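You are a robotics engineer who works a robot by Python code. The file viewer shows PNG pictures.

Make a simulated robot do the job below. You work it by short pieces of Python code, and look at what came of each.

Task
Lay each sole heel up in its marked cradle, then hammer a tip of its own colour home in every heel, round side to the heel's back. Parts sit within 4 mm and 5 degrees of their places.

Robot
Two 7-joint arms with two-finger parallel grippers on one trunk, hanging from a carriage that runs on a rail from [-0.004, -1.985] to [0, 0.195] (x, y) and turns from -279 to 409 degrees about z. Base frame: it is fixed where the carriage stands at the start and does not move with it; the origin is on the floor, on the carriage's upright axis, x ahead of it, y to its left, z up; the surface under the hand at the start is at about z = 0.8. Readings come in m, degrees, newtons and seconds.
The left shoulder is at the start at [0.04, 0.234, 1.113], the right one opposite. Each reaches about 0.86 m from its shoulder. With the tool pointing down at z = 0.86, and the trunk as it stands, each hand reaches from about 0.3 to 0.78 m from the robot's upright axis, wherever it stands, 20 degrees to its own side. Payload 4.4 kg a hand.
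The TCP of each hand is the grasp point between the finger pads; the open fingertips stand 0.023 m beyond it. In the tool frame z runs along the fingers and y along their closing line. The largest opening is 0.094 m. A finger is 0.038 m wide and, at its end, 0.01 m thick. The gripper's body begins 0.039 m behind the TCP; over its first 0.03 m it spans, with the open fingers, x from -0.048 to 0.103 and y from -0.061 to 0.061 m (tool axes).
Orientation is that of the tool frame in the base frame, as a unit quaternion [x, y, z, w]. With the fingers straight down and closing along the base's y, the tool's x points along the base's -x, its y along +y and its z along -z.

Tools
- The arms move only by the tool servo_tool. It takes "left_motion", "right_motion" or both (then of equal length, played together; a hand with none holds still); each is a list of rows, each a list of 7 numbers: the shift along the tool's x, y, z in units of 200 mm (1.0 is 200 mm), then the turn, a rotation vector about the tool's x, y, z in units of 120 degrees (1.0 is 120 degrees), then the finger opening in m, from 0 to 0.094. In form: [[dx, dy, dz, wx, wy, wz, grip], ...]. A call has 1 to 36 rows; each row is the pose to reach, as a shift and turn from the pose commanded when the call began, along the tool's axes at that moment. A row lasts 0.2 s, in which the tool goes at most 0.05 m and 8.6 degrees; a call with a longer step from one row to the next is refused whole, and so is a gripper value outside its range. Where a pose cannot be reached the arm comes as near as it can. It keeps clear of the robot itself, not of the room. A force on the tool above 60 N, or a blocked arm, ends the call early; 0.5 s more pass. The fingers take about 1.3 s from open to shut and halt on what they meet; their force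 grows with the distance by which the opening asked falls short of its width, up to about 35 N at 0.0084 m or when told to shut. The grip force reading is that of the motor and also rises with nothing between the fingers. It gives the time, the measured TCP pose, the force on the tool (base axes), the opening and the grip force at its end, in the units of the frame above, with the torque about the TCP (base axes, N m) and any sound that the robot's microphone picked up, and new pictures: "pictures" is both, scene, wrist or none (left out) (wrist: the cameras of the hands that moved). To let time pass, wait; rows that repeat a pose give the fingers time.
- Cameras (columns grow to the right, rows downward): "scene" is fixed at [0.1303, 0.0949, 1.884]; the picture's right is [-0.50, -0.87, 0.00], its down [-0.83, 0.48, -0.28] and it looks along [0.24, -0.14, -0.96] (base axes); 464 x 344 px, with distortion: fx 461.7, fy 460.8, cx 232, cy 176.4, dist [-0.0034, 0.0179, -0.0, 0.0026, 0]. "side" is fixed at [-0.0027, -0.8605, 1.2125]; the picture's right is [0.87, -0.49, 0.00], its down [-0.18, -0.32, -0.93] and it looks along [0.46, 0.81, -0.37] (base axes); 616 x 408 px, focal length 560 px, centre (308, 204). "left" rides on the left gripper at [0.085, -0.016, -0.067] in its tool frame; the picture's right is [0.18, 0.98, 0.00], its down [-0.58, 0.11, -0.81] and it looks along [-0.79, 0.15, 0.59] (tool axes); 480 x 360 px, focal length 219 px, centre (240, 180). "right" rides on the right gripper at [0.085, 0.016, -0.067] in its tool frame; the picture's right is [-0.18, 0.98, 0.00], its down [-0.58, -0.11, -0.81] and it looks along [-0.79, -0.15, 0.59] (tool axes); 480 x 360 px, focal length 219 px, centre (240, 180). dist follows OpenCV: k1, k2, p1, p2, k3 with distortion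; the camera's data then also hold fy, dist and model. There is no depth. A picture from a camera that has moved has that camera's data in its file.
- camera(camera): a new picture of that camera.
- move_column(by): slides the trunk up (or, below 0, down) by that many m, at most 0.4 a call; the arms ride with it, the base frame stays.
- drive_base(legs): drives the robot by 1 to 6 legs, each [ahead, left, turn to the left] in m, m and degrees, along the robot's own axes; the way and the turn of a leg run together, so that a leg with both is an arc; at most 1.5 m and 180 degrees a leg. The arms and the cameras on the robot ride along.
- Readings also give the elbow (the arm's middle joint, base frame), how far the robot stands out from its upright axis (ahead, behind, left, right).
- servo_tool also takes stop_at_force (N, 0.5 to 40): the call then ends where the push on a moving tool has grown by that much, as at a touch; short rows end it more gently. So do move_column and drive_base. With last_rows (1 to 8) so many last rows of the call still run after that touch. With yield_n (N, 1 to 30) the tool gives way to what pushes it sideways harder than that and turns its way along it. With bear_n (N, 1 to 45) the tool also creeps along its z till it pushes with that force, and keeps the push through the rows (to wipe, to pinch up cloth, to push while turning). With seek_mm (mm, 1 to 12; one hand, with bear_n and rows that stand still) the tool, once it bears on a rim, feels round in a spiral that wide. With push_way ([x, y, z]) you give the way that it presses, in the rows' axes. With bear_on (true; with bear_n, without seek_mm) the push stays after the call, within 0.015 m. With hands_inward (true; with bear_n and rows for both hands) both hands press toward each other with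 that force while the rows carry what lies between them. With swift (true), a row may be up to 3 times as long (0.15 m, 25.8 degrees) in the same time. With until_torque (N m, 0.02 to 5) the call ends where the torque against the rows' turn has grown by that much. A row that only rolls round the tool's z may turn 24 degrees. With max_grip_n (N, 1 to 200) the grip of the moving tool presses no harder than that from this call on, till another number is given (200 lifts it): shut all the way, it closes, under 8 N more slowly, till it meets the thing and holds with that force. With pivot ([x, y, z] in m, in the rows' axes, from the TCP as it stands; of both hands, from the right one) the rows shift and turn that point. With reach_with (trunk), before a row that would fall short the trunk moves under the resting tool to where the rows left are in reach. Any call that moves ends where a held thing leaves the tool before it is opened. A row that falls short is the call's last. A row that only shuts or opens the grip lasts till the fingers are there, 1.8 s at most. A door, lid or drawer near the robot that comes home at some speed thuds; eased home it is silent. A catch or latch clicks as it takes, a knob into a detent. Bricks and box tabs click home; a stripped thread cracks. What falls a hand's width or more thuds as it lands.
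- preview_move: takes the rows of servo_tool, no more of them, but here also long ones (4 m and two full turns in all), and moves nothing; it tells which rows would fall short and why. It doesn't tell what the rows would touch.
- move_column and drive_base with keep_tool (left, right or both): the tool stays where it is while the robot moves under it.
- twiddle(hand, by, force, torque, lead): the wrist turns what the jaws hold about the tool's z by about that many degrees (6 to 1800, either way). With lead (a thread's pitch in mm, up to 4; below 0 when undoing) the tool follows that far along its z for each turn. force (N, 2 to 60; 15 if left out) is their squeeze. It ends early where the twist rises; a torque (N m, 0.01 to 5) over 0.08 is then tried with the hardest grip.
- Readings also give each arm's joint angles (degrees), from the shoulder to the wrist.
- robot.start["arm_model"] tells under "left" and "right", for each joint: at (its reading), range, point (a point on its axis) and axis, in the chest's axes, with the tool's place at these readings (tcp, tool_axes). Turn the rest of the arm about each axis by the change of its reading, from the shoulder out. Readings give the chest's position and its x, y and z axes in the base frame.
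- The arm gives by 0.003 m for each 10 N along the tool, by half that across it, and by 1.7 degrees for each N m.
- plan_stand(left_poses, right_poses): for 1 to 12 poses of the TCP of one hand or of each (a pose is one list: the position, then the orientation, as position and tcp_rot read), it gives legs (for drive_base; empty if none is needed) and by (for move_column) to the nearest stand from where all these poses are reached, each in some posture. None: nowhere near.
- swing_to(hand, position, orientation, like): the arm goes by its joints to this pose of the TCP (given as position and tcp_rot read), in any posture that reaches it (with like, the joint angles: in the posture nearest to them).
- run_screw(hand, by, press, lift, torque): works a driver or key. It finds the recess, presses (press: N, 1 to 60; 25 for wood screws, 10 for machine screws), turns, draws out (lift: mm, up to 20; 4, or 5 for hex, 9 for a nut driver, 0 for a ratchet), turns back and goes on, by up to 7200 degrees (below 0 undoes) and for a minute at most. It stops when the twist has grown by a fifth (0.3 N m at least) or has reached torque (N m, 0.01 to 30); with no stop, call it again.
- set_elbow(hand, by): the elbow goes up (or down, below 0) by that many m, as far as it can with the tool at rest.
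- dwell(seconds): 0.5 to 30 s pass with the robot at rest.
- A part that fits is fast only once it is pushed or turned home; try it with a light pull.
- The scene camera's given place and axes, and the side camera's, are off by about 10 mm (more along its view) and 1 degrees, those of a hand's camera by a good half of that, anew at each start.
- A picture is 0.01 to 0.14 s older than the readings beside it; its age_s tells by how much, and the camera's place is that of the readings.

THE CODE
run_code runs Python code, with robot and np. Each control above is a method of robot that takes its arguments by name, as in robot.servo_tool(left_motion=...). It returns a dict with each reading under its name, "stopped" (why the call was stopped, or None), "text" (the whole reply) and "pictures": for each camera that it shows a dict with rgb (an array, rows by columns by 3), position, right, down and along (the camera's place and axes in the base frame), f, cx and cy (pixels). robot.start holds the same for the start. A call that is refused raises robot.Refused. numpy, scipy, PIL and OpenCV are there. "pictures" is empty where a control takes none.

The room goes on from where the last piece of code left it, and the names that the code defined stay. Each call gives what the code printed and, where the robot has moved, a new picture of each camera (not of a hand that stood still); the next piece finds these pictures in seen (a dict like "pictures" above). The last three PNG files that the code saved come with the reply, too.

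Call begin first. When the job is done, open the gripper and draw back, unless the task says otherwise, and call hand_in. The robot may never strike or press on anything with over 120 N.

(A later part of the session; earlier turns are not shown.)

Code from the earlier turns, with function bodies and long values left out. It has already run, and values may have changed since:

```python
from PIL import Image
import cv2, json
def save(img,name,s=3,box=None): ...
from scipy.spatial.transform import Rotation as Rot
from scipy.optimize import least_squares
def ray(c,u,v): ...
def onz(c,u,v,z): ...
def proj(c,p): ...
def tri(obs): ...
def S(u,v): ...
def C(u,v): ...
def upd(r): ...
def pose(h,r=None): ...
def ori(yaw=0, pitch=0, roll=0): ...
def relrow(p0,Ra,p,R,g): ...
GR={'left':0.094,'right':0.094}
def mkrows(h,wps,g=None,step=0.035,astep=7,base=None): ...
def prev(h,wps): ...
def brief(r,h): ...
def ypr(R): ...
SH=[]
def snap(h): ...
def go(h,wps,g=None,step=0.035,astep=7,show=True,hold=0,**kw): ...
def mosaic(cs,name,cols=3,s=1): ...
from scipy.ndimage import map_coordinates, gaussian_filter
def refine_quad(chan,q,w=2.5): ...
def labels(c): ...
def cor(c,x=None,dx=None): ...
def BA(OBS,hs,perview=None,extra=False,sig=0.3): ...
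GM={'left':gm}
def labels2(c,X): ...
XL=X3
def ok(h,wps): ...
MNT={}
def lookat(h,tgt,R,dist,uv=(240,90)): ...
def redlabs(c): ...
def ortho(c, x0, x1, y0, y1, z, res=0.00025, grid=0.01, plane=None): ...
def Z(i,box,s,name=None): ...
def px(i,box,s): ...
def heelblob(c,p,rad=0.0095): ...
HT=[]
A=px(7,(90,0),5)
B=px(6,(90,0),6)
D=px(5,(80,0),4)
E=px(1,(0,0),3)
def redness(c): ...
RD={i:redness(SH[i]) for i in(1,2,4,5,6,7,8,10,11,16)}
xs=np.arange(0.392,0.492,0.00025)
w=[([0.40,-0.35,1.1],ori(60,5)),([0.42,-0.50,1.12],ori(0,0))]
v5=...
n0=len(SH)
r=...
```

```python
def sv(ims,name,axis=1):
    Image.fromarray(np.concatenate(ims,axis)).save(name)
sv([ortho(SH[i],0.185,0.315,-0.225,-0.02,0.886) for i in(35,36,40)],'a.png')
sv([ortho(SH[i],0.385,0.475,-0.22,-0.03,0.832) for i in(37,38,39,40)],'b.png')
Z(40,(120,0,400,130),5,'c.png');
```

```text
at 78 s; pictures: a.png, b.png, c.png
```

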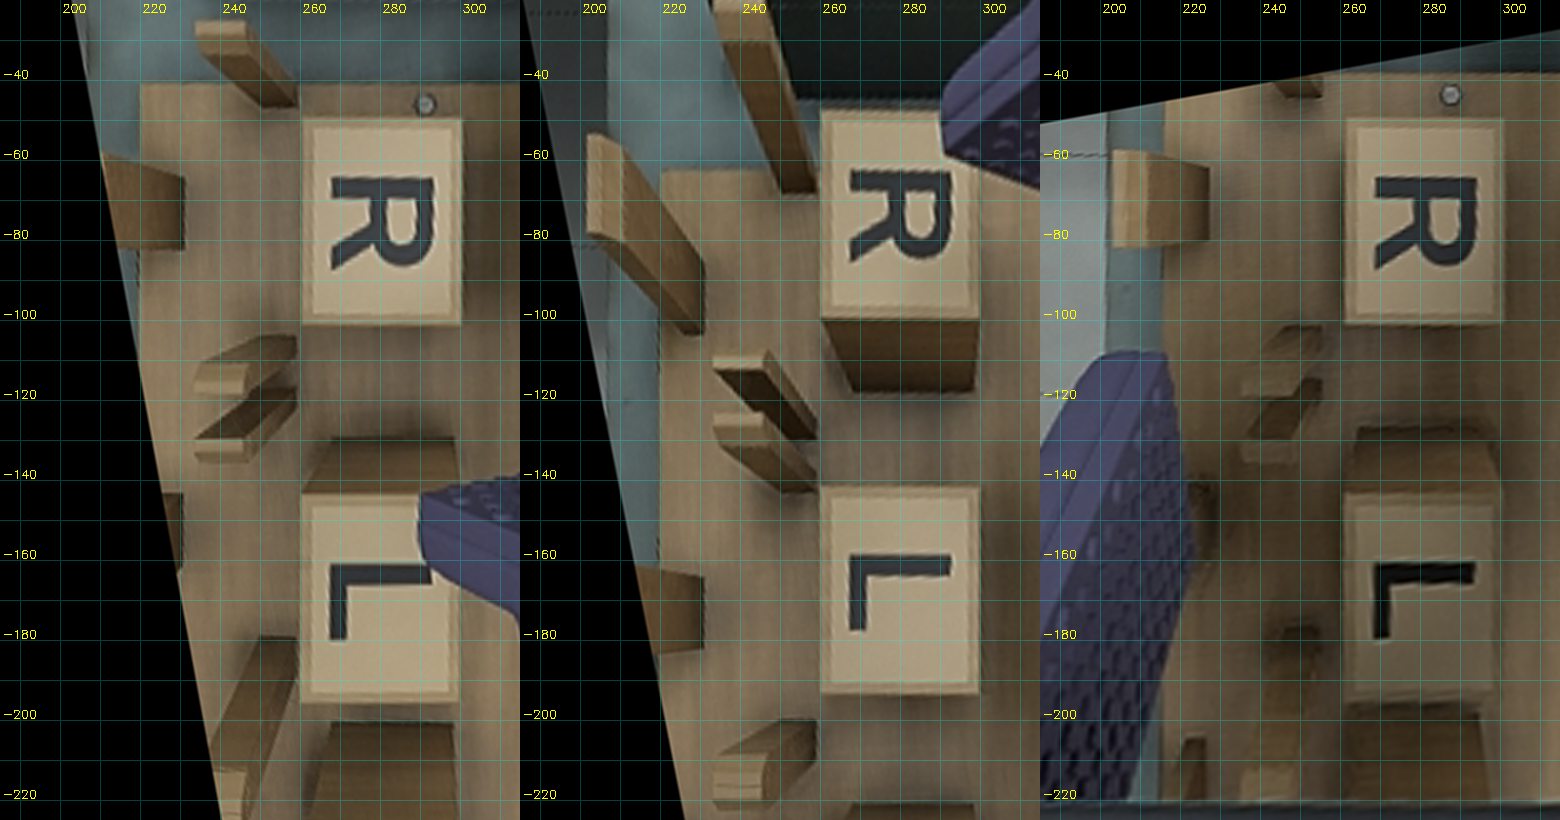

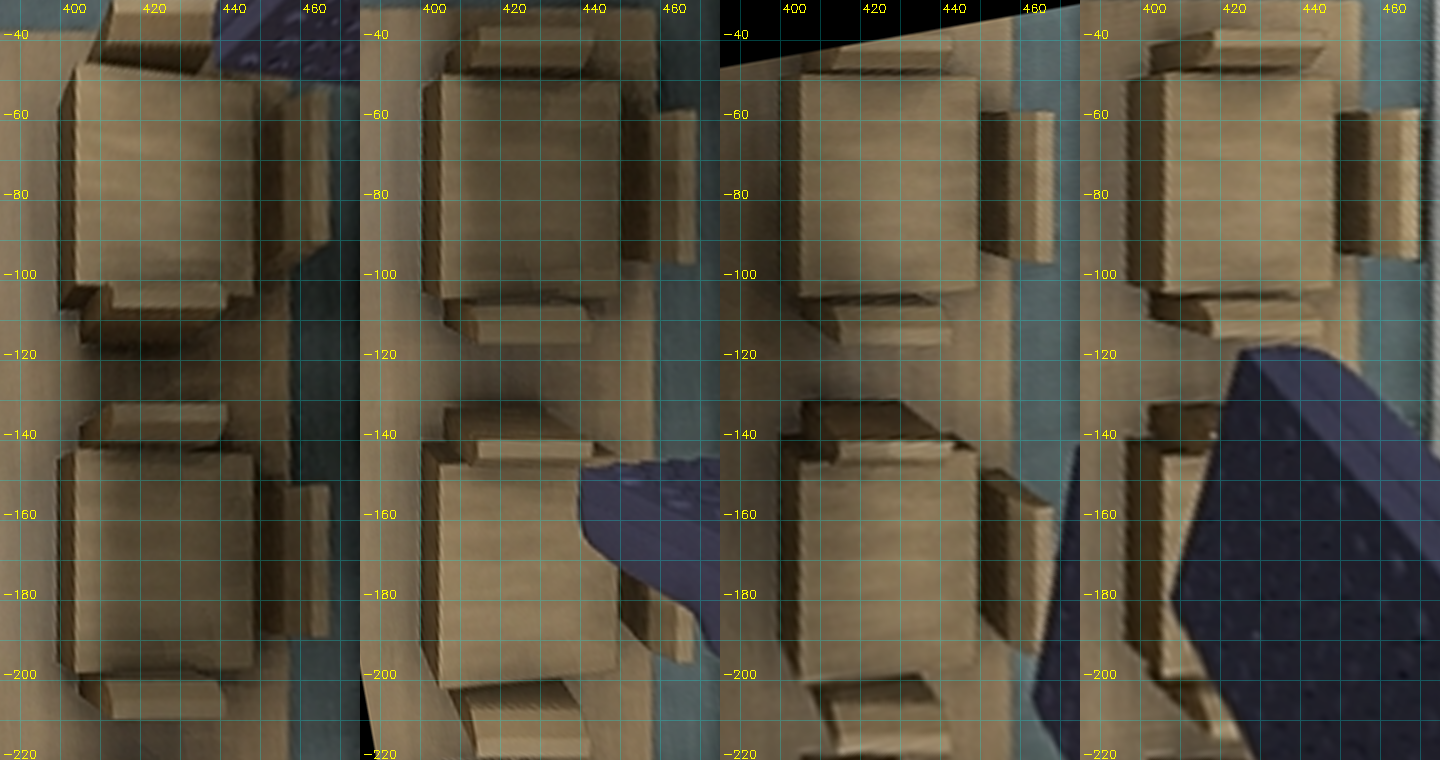

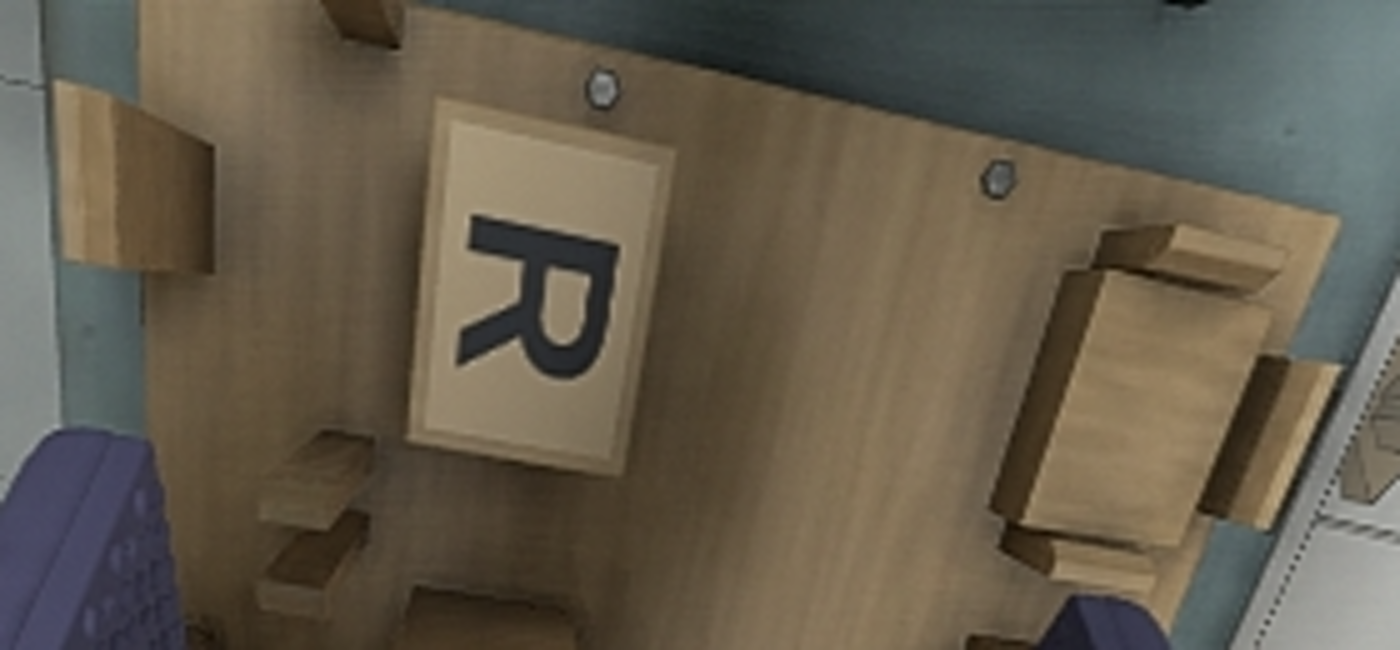

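```python
sv([np.concatenate([ortho(SH[i],0.30,0.68,0.07,0.135,0.802,res=0.00025) for i in(2,4,5,15,11)],0)],'a.png')
sv([np.concatenate([ortho(SH[i],0.30,0.68,0.29,0.34,0.804,res=0.00025) for i in(3,9,7,14,16)],0)],'b.png')
```

```text
at 78 s; pictures: a.png, b.png
```

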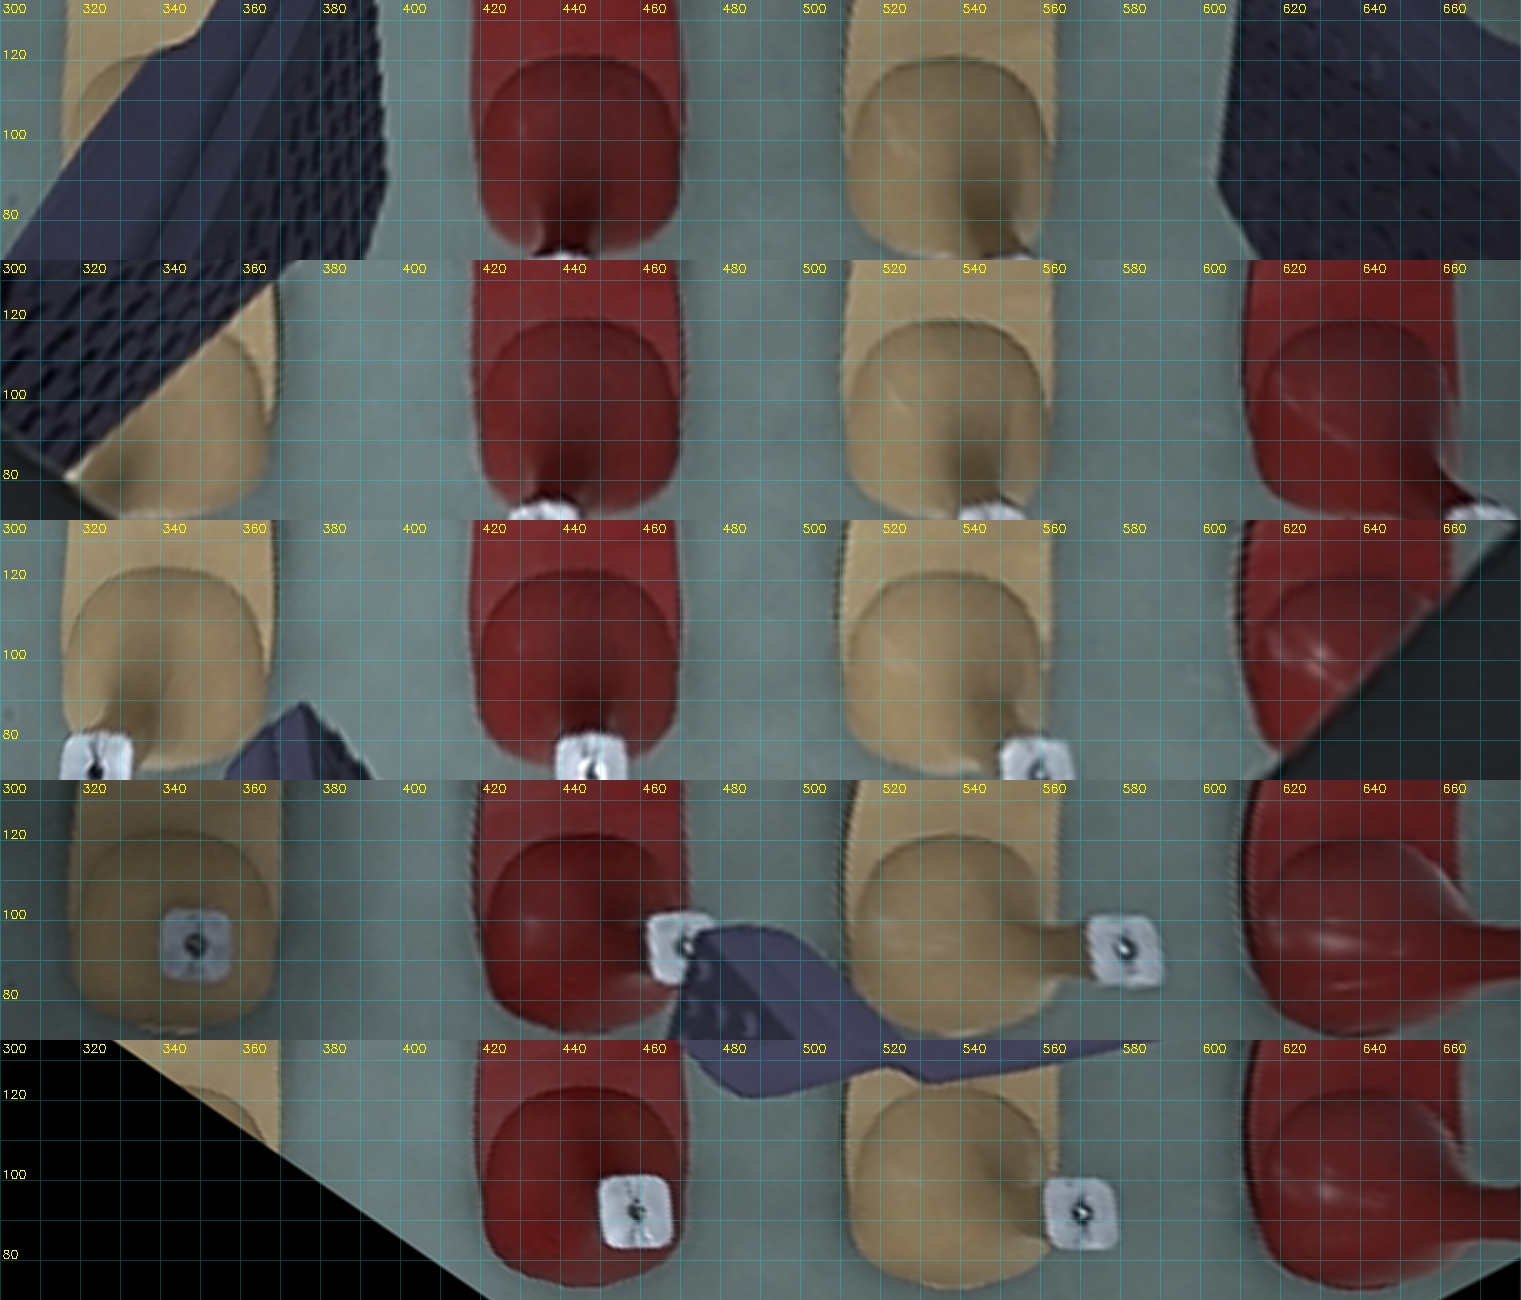

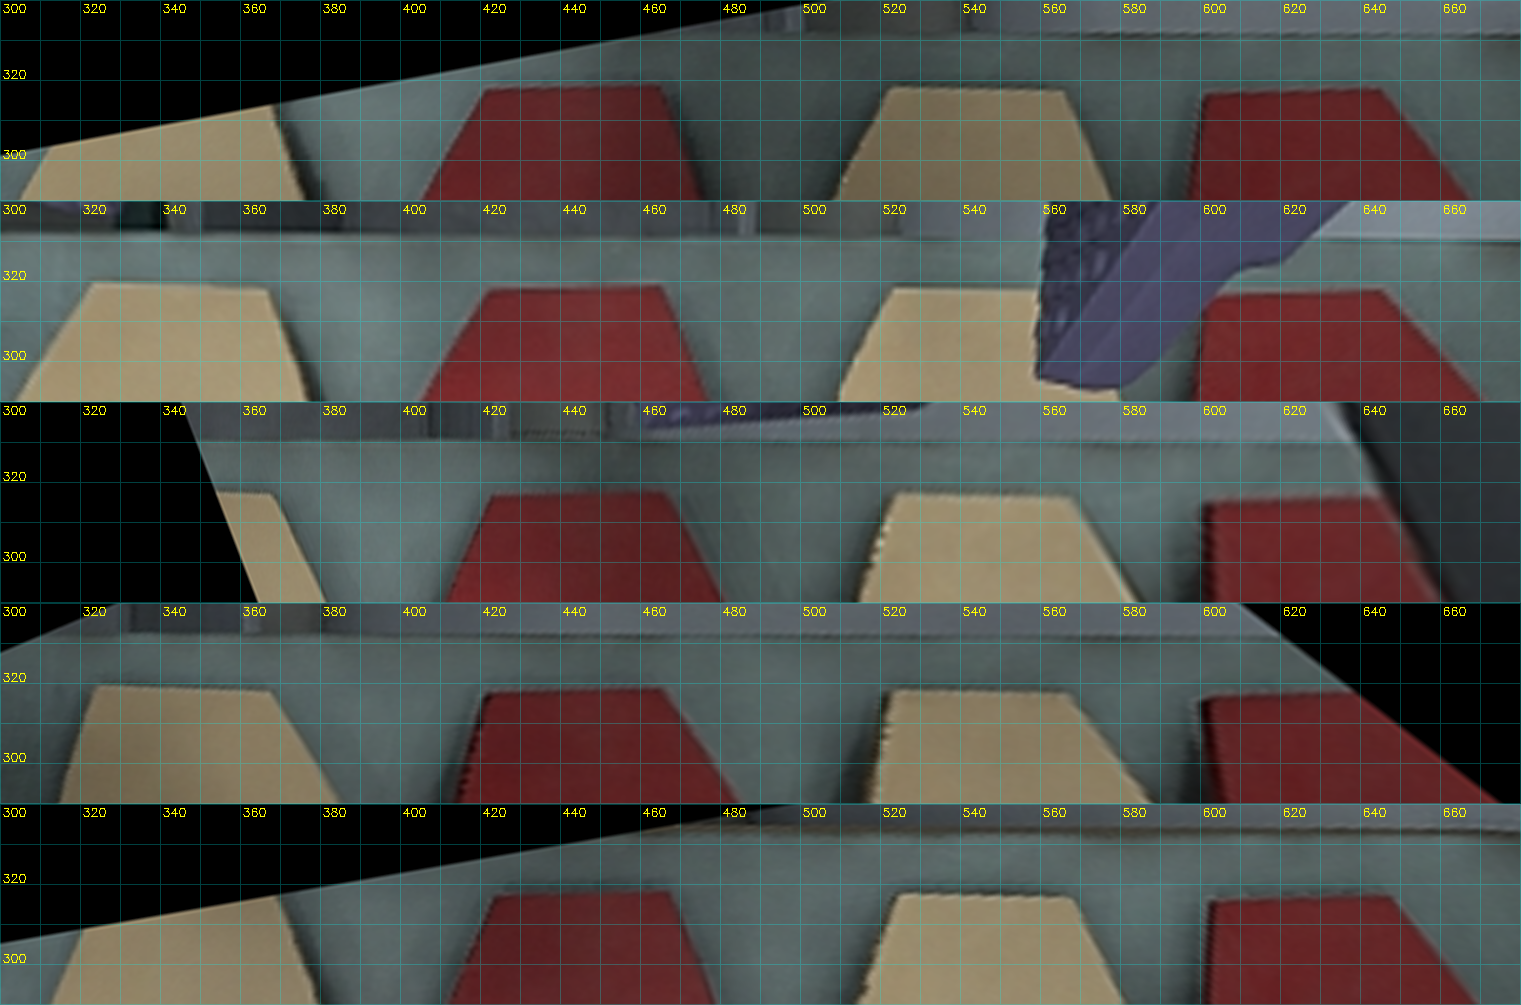

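```python
SOLE={}
for i,(n,sg,yc) in enumerate([('tanL',-1,-0.169),('redR',1,-0.263),('tanR',1,-0.0755),('redL',-1,-0.357)]):
    L=np.mean([XL['lab%d_%d'%(i,j)] for j in range(4)],0);L[2]=0.8255
    d=HT[i]-L;yaw=np.degrees(np.arctan2(d[1],d[0]))
    Rs=Rot.from_euler('z',yaw,degrees=True)*Rot.from_euler('y',-12.2,degrees=True)
    SOLE[n]=dict(L=L,R=Rs,yaw=yaw,sg=sg,yc=yc,H=HT[i]);print(n,L,yaw,Rs.inv().apply(d))
def grip_pose(n,z):
    s=SOLE[n];Rz=Rot.from_euler('z',s['yaw'],degrees=True)
    p=s['L']+Rz.apply([0.0905,-0.0007*s['sg'],0]);p[2]=z
    return p,ori(s['yaw']+2.3*s['sg'])
p,R=grip_pose('tanR',0.90);print(p,ypr(R))
w=[([0.36,0.05,1.02],ori(-90,10)),([p[0],p[1],1.0],R),(p,R)]
if ok('left',w): go('left',w,g=0.074,hold=2)
a=snap('left');save(a['rgb'],'a.png',3)
```

```text
tanL [0.3493 0.2533 0.8255] -92.1389726861786 [ 0.1531 -0.     -0.0082]
redR [0.4406 0.253  0.8255] -88.48765001774446 [ 0.152  -0.     -0.0056]
tanR [0.5388 0.2527 0.8255] -90.89810017082735 [ 0.1528 -0.     -0.0069]
redL [0.6327 0.2524 0.8255] -87.99926830811243 [ 0.1537  0.     -0.0073]
[0.5367 0.1623 0.9   ] [-88.6   0.    0. ]
left t 81.9 p [0.5355 0.1613 0.8988] ypr [-88.7   -0.08  -0.08] F [-0.7, 0.5, -0.6] M [0.01, 0.0, -0.01] w 0.074 gf 0.0 stop None
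at 82 s; pictures: scene, left, side, a.png
```

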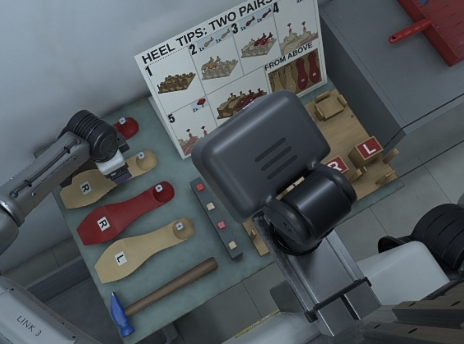

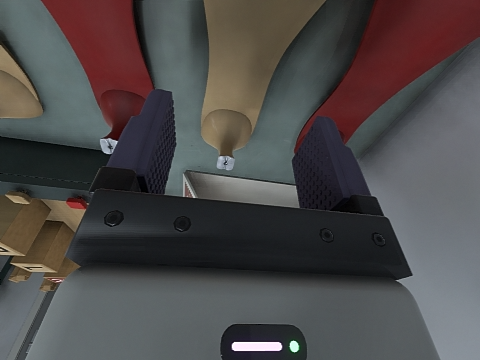

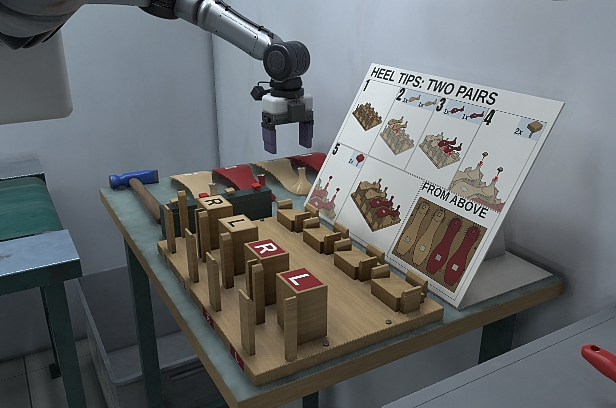

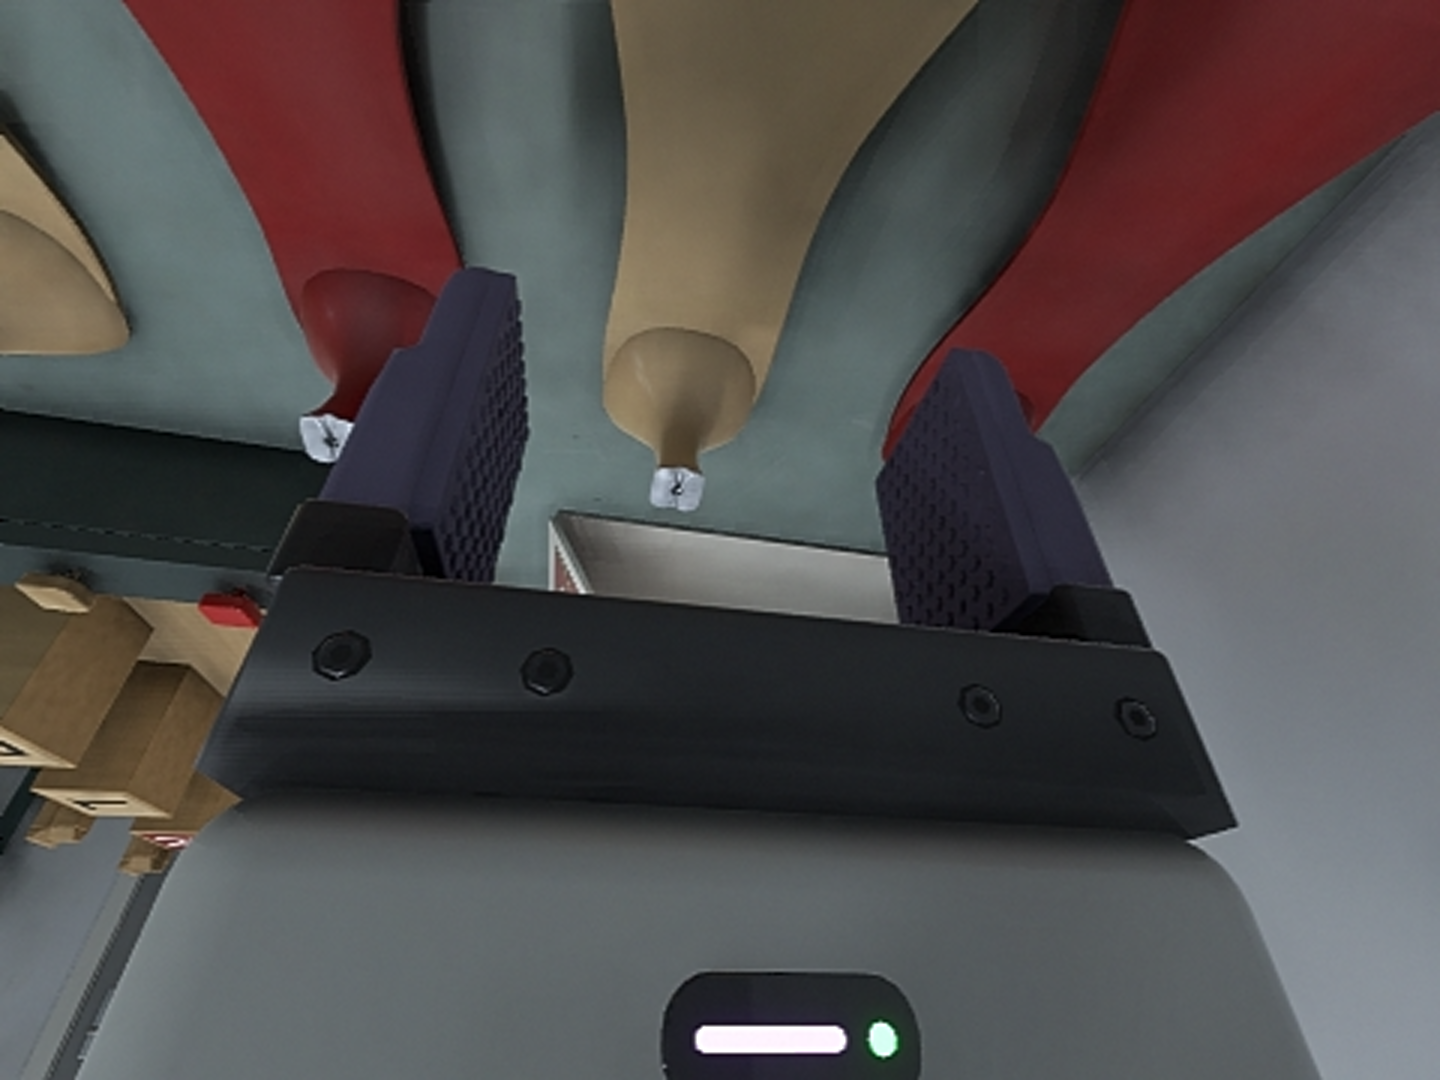

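```python
def campose(c):
    mp,mR=MNT[c['h']];Rc=Rot.from_matrix(np.stack([c['right'],c['down'],c['along']],1))
    R=Rc*mR.inv();return c['position']-R.apply(mp),R
ref=a;g0=cv2.cvtColor(ref['rgb'],cv2.COLOR_RGB2GRAY).astype(np.float32)
def shift(g0,g1,box):
    t=g0[box[1]:box[3],box[0]:box[2]];W=np.float32([[1,0,box[0]],[0,1,box[1]]])
    _,W=cv2.findTransformECC(t,g1,W,cv2.MOTION_TRANSLATION,(3,100,1e-6),None,3);return W[:,2]-box[:2]
for k,d in enumerate([(1,0,0),(-1,0,0),(0,1,0),(0,-1,0),(0,0,-1),(0,0,-1),(1,1,0),(-1,-1,0)]):
    rows=[[0.025*d[0],0.025*d[1],0.025*d[2],0,0,0,0.074],[0,0,0,0,0,0,0.074],[0,0,0,0,0,0,0.074]]
    r=upd(robot.servo_tool(left_motion=rows));c=snap('left')
    g1=cv2.cvtColor(c['rgb'],cv2.COLOR_RGB2GRAY).astype(np.float32)
    cp,cR=campose(c)
    print(d,'tcp',c['tp'],ypr(c['tR']),'cam',cp,ypr(cR),'img',shift(g0,g1,np.array([195,100,265,170])).round(2),r['left_joint angles'])
```

```text
(1, 0, 0) tcp [0.5379 0.161  0.8988] [-88.7   -0.16  -0.  ] cam [0.537  0.1617 0.8987] [-88.62  -0.15  -0.22] img [0.01 0.03] [87.9, 32.6, -112.3, 93.8, 86.7, -66.7, -26.5]
(-1, 0, 0) tcp [0.538  0.1614 0.8993] [-88.54  -0.24  -0.25] cam [0.5372 0.162  0.8992] [-88.6   -0.15  -0.2 ] img [ 0.28 -1.32] [89.5, 32.3, -113.7, 94.1, 88.0, -66.0, -26.4]
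(0, 1, 0) tcp [0.5376 0.1619 0.8997] [-88.54  -0.24  -0.25] cam [0.5379 0.1619 0.8983] [-88.6   -0.07  -0.25] img [-0.33 -0.36] [89.5, 32.4, -113.6, 94.1, 87.9, -66.1, -26.4]
(0, -1, 0) tcp [0.5372 0.1622 0.8983] [-88.54  -0.24  -0.25] cam [0.5363 0.1627 0.8971] [-88.65  -0.09  -0.19] img [0.22 0.06] [89.3, 32.4, -113.5, 94.1, 87.8, -66.2, -26.4]
(0, 0, -1) tcp [0.5369 0.1621 0.8987] [-88.54  -0.24  -0.25] cam [0.5361 0.1626 0.8975] [-88.67  -0.11  -0.2 ] img [ 0.2 -0.7] [89.3, 32.5, -113.3, 94.2, 87.7, -66.3, -26.4]
(0, 0, -1) tcp [0.5368 0.162  0.8986] [-88.54  -0.24  -0.25] cam [0.536  0.1625 0.8974] [-88.67  -0.11  -0.19] img [ 0.37 -0.37] [89.2, 32.5, -113.2, 94.2, 87.6, -66.4, -26.3]
(1, 1, 0) tcp [0.537  0.1617 0.8988] [-88.54  -0.24  -0.25] cam [0.5362 0.1622 0.8976] [-88.67  -0.08  -0.16] img [0.58 0.02] [89.1, 32.5, -113.1, 94.2, 87.5, -66.5, -26.3]
(-1, -1, 0) tcp [0.5375 0.1625 0.8988] [-88.54  -0.16  -0.16] cam [0.5366 0.163  0.8976] [-88.63  -0.08  -0.19] img [-0.   -0.12] [89.0, 32.5, -112.9, 94.1, 87.5, -66.6, -26.4]
at 88 s; pictures: scene, side
```

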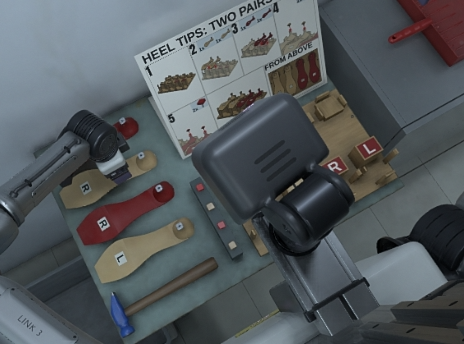

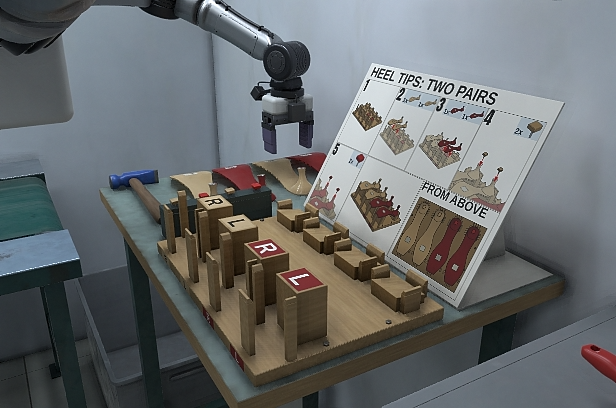

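```python
CMD={}
def meas(h,r=None):
    p,R=pose(h,r);c=robot.camera(camera=h)['pictures'][h];c['h']=h;cp,cR=campose(c)
    return 0.3*p+0.7*cp, Rot.concatenate([R,cR]).mean([0.3,0.7])
def sync(h): CMD[h]=meas(h)
def mv(h,wps,g=None,step=0.035,astep=7,show=True,hold=1,gain=0.3,**kw):
    if g is not None: GR[h]=g
    if h not in CMD: sync(h)
    rows=mkrows(h,wps,step=step,astep=astep,base=CMD[h]);rows+=[rows[-1]]*hold
    assert len(rows)<=36,len(rows)
    r=upd(robot.servo_tool(**{h+'_motion':rows},**kw))
    p=np.array(wps[-1][0],float);R=[x[1] for x in [CMD[h]]+list(wps) if x[1] is not None][-1]
    mp,mR=meas(h,r);e=mp-p;er=(mR*R.inv()).as_rotvec()
    if r['stopped'] or np.linalg.norm(e)>0.004 or 'bear_n' in kw or 'yield_n' in kw: CMD[h]=(mp,mR)
    else: CMD[h]=(p+gain*e,Rot.from_rotvec(gain*er)*R)
    if show or r['stopped']:
        print(h,'t',r['time'],'p',mp,'ypr',ypr(mR),'F',r[h+'_ft_force'],'M',r[h+'_moment'],'w',r[h+'_grip_width'],'gf',r[h+'_grip_force'],'stop',r['stopped'],{k:v for k,v in r.items() if 'sound' in k or 'heard' in k})
    return r
def grip(h,g,n=2,**kw):
    GR[h]=g;r=upd(robot.servo_tool(**{h+'_motion':[[0,0,0,0,0,0,g]]*n},**kw));brief(r,h);return r
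CMD['left']=(np.array([0.5369,0.1621,0.8983]),ori(-88.6,-0.15,-0.2))
p,R=grip_pose('tanR',0.84)
mv('left',[(p,R)])
r=mv('left',[([p[0],p[1],0.815],R)],step=0.002,stop_at_force=3,hold=0)
print(r['text'])
a=snap('left');save(a['rgb'],'a.png',3)
```

```text
left t 89.2 p [0.5383 0.1624 0.8396] ypr [-88.66  -0.11  -0.22] F [-0.5, -0.5, 0.4] M [-0.01, 0.0, 0.06] w 0.074 gf 0.2 stop None {}
left t 92.0 p [0.5381 0.162  0.8218] ypr [-88.71  -0.17  -0.06] F [-0.1, -0.4, 0.2] M [0.02, -0.04, -0.01] w 0.074 gf 0.0 stop stopped in row 12 (left hand): the force on the tool changed by as much as was asked; the commanded pose now lies on the row's line, as far along as the tool got {}
time: 92.0
left_position: [0.538, 0.1616, 0.8225]
left_tcp_rot: [0.699, 0.715, -0.001, 0.0]
left_ft_force: [-0.1, -0.4, 0.2]
left_moment: [0.02, -0.04, -0.01]
left_grip_width: 0.074
left_grip_force: 0.0
left_joint angles: [81.1, 29.5, -114.6, 87.2, 82.9, -60.8, -27.5]
left_elbow: [0.3741, 0.3936, 1.1457]
right_position: [0.4177, -0.4991, 1.2199]
right_tcp_rot: [0.001, 1.0, 0.0, -0.001]
right_ft_force: [0.3, 0.3, 0.3]
right_moment: [0.0, -0.02, -0.01]
right_grip_width: 0.0941
right_grip_force: 0.0
right_joint angles: [134.5, 78.1, -114.0, 101.6, 102.7, -107.7, 23.5]
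right_elbow: [0.1236, -0.5933, 1.2772]
left joints allow a turn about the tool's z of: [140.0, -200.0]
trunk travel left (down, up): [-0.35, 0.42]
robot x, y, heading: [0.0035, 0.0012, 0.2]
stands out: [0.59, 0.094, 0.476, 0.664]
chest position: [-0.0006, 0.0011, 1.2129]
chest axes: [[1.0, 0.0, 0.0], [0.0, 1.0, 0.0], [0.0, 0.0, 1.0]]
stopped in row 12 (left hand): the force on the tool changed by as much as was asked; the commanded pose now lies on the row's line, as far along as the tool got
at 92 s; pictures: scene, left, side, a.png
```

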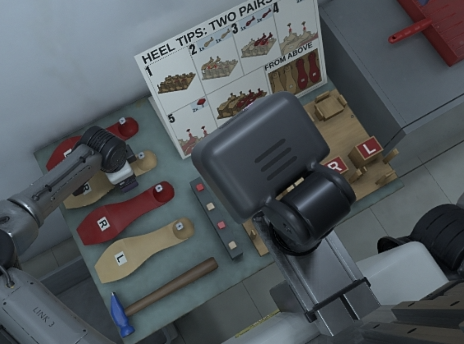

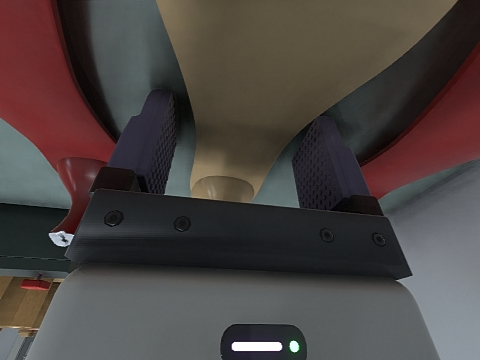

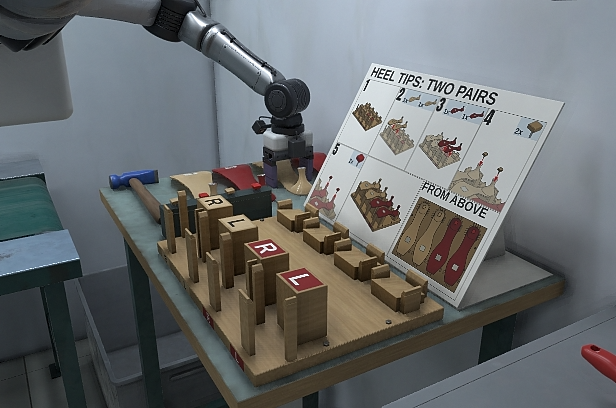

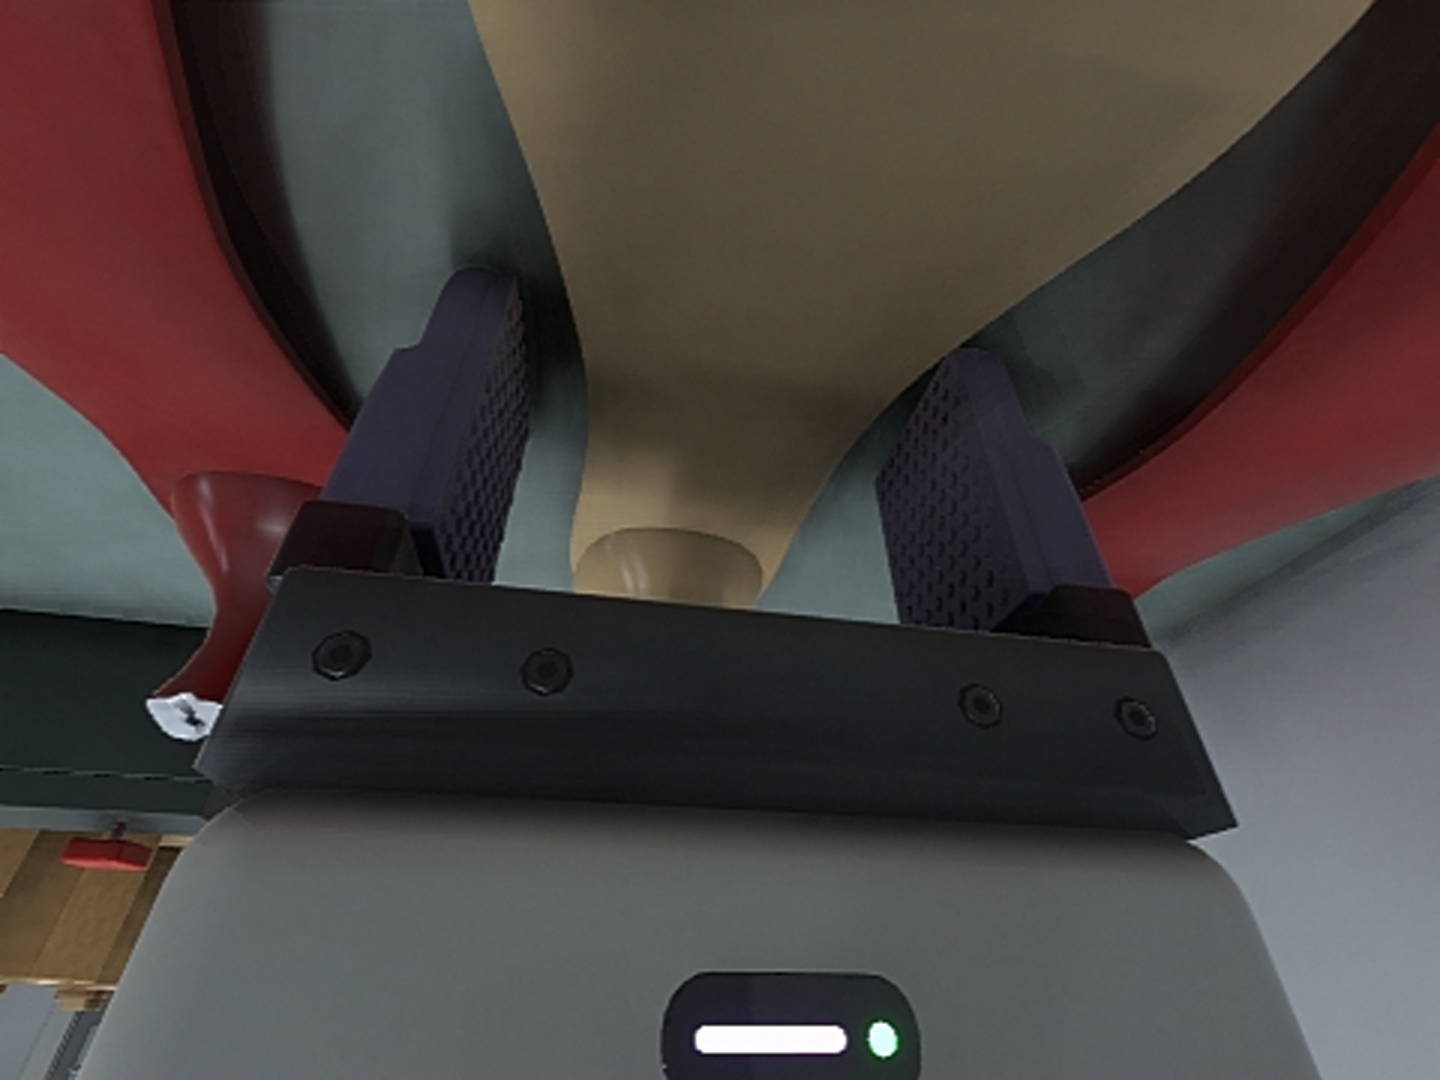

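```python
mv('left',[([0.5370,p[1],0.823],R)],g=0.06,hold=3)
b0=snap('left');s0=snap('scene');T0=CMD['left']
grip('left',0.0,max_grip_n=20)
b1=snap('left');s1=snap('scene')
def overlay(a,b):
    A=cv2.cvtColor(a,cv2.COLOR_RGB2GRAY);B=cv2.cvtColor(b,cv2.COLOR_RGB2GRAY);return np.stack([A,B,B],-1)
save(overlay(b0['rgb'],b1['rgb']),'a.png',3,(60,0,480,260));save(overlay(s0['rgb'],s1['rgb']),'b.png',6,(30,100,200,260))
```

```text
left t 92.9 p [0.5349 0.1619 0.8241] ypr [-88.66   0.29   0.14] F [0.3, 0.3, 0.0] M [-0.02, 0.02, -0.01] w 0.0599 gf 0.1 stop None {}
left t 94.5 p [0.5347 0.1605 0.8246] ypr [-88.7    0.32   0.  ] F [-0.1, -0.8, -0.3] M [0.03, -0.03, -0.02] w 0.0496 gf 19.7 stop None
at 95 s; pictures: scene, left, side, a.png, b.png
```

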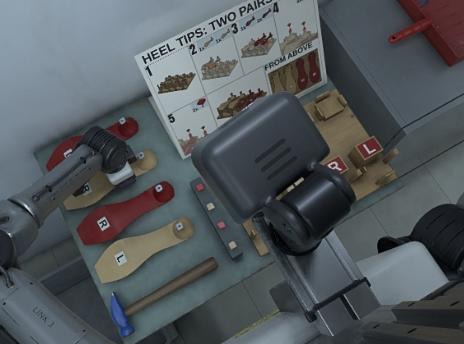

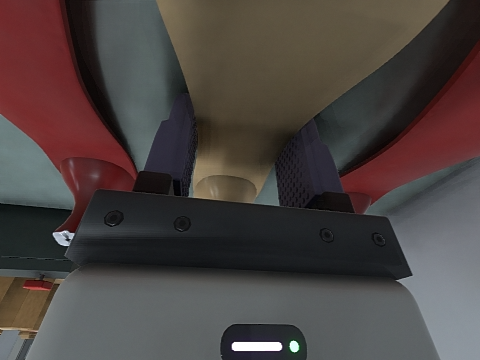

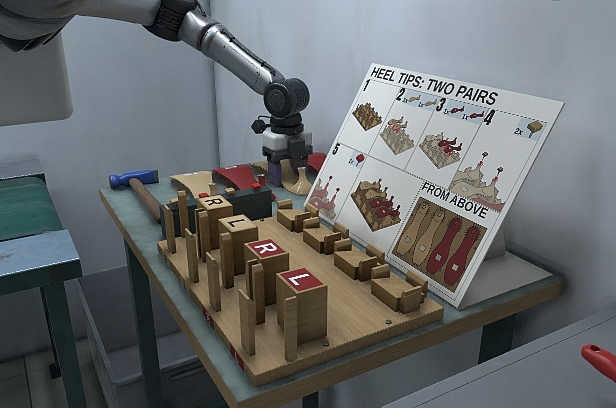

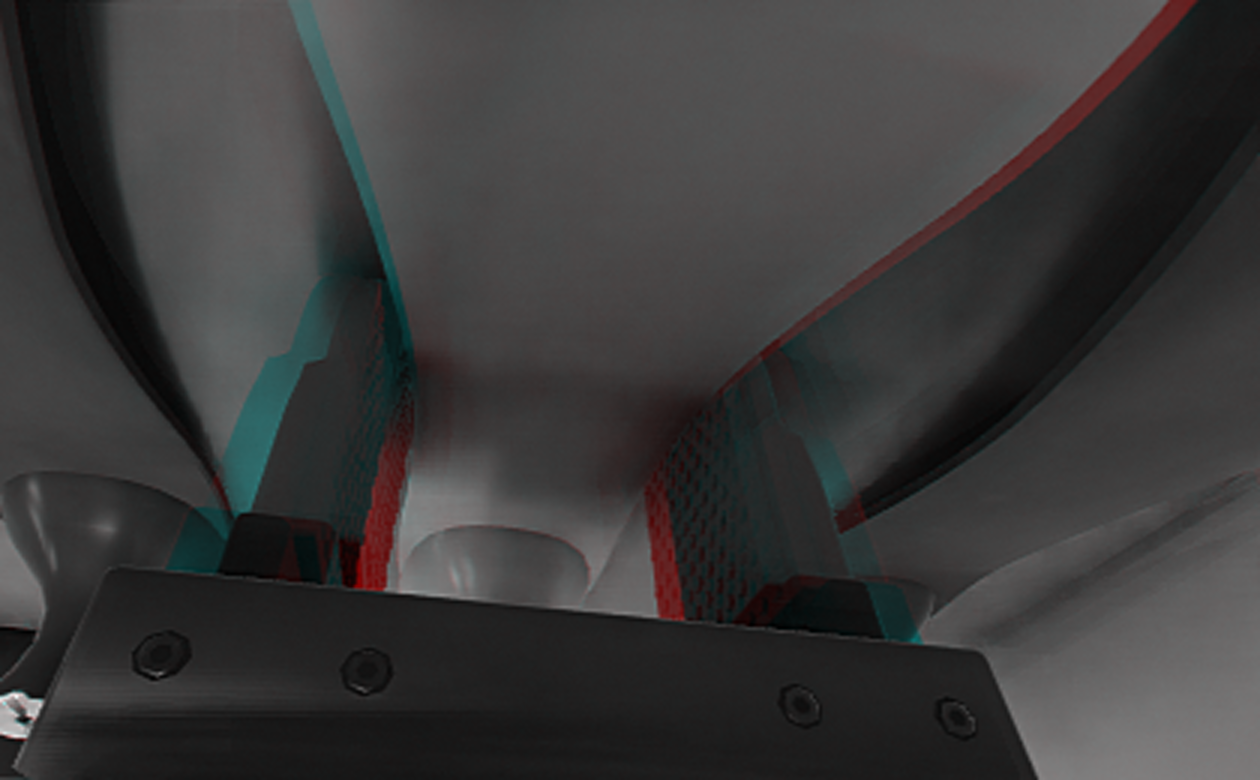

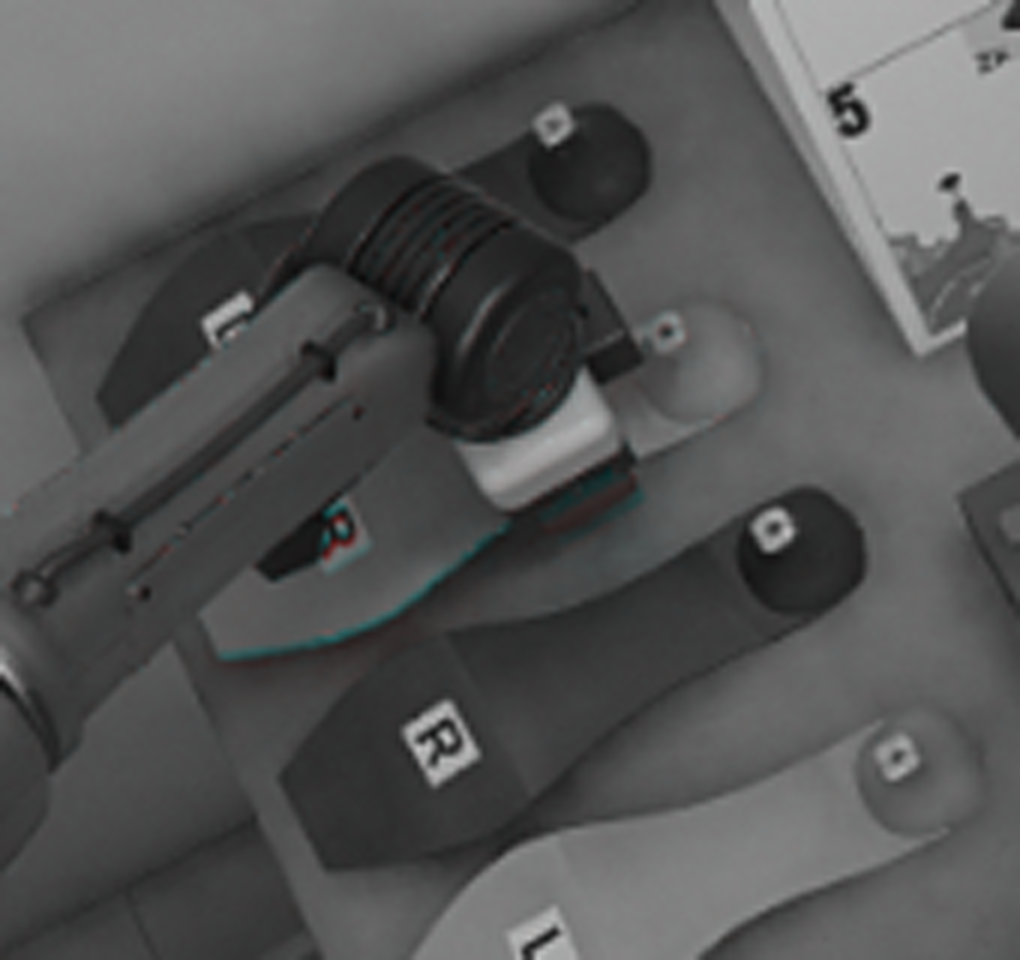

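```python
prof_y=np.array([0.095,0.105,0.115,0.125,0.135,0.145,0.155,0.165,0.175,0.185,0.195,0.205,0.215,0.225,0.235,0.245,0.255,0.265,0.275,0.285,0.295,0.305,0.318])
prof_z=np.array([0.803,0.803,0.8032,0.804,0.8054,0.8074,0.8096,0.8122,0.8149,0.8177,0.8203,0.8228,0.825,0.8268,0.8275,0.8265,0.8245,0.8222,0.8192,0.816,0.8128,0.8093,0.8045])
def colorch(c,n):
    im=c['rgb'].astype(float)
    ch=(im[...,0]-im[...,2])/(im.sum(2)+20) if n.startswith('tan') else (im[...,0]-im[...,1])/(im.sum(2)+20)
    return gaussian_filter(ch,0.7)
def edges(c,n,rows=range(3,195,3)):
    ch=colorch(c,n);out=[]
    thr=0.5*np.median(ch[20:100,230:280])
    for v in rows:
        u0=int(round(275-0.25*v));row=ch[v]
        if row[u0]<thr: continue
        for s in(-1,1):
            u=u0
            while 1<u<478 and row[u]>thr: u+=s
            if 1<u<478: out.append((s,u-s*(thr-row[u])/(row[u-s]-row[u]),v))
    return np.array(out)
def onsole(cc,u,v):
    z=0.815
    for k in range(12):
        p=onz(cc,u,v,z);z=0.5*z+0.5*np.interp(p[1],prof_y,prof_z)
    return p
def inhand(n,b0,b1,show=True):
    # returns sole pose in tool frame at b1
    c0=cor(b0);e0=edges(b0,n);e1=edges(b1,n)
    W=np.array([onsole(c0,u,v) for s,u,v in e0]);tp,tR=campose(b0)
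    keep=(e0[:,2]>12)&(e0[:,2]<180)
    def f(x):
        Wn=Rot.from_rotvec(x[3:]).apply(W-tp)+tp+x[:3];uv=proj(c0,Wn);res=np.zeros(len(W))
        for s in(-1,1):
            m=e0[:,0]==s;E=e1[e1[:,0]==s];sl=np.interp(uv[m,1],E[:,2],np.gradient(E[:,1],E[:,2]))
            res[m]=(uv[m,0]-np.interp(uv[m,1],E[:,2],E[:,1]))/np.hypot(1,sl)
        return np.r_[res[keep]/0.4,x[:3]/[0.003,0.0005,0.001],x[3:]/[0.02,0.01,0.05]]
    s=least_squares(f,np.zeros(6),loss='soft_l1',x_scale=1e-3);x=s.x
    if show: print('shift mm',x[:3]*1000,'deg',np.degrees(x[3:]),'med res px',np.median(abs(f(x)[:-6]))*0.4)
    L=Rot.from_rotvec(x[3:]).apply(SOLE[n]['L']-tp)+tp+x[:3];Rs=Rot.from_rotvec(x[3:])*SOLE[n]['R']
    return tR.inv().apply(L-tp),tR.inv()*Rs
print(inhand('tanR',b0,b1)[0])
p0,R=CMD['left']
mv('left',[(p0+[0,0,0.02],R)],step=0.005)
mv('left',[(p0+[0,0,0.14],R)],step=0.025,hold=3)
b2=snap('left');ih=inhand('tanR',b0,b2);print(ih[0])
save(overlay(b1['rgb'],b2['rgb']),'a.png',3,(60,0,480,260))
```

```text
shift mm [-1.3531  0.2575 -0.4516] deg [-0.1018 -1.4391  0.9619] med res px 0.16640713275726507
[ 0.0904  0.0029 -0.0005]
left t 95.8 p [0.5356 0.1613 0.8442] ypr [-88.72   0.28   0.08] F [0.3, -0.9, -0.7] M [-0.01, -0.01, 0.02] w 0.0497 gf 19.3 stop None {}
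left t 97.6 p [0.536  0.1627 0.9641] ypr [-88.71   0.31   0.04] F [-0.5, 0.7, 0.0] M [-0.02, 0.02, 0.0] w 0.0497 gf 19.5 stop None {}
shift mm [ 2.4028 -3.2961 -1.5793] deg [1.282  6.782  1.9329] med res px 0.5312153400581405
[ 0.0868  0.0054 -0.0013]
at 98 s; pictures: scene, left, side, a.png
```

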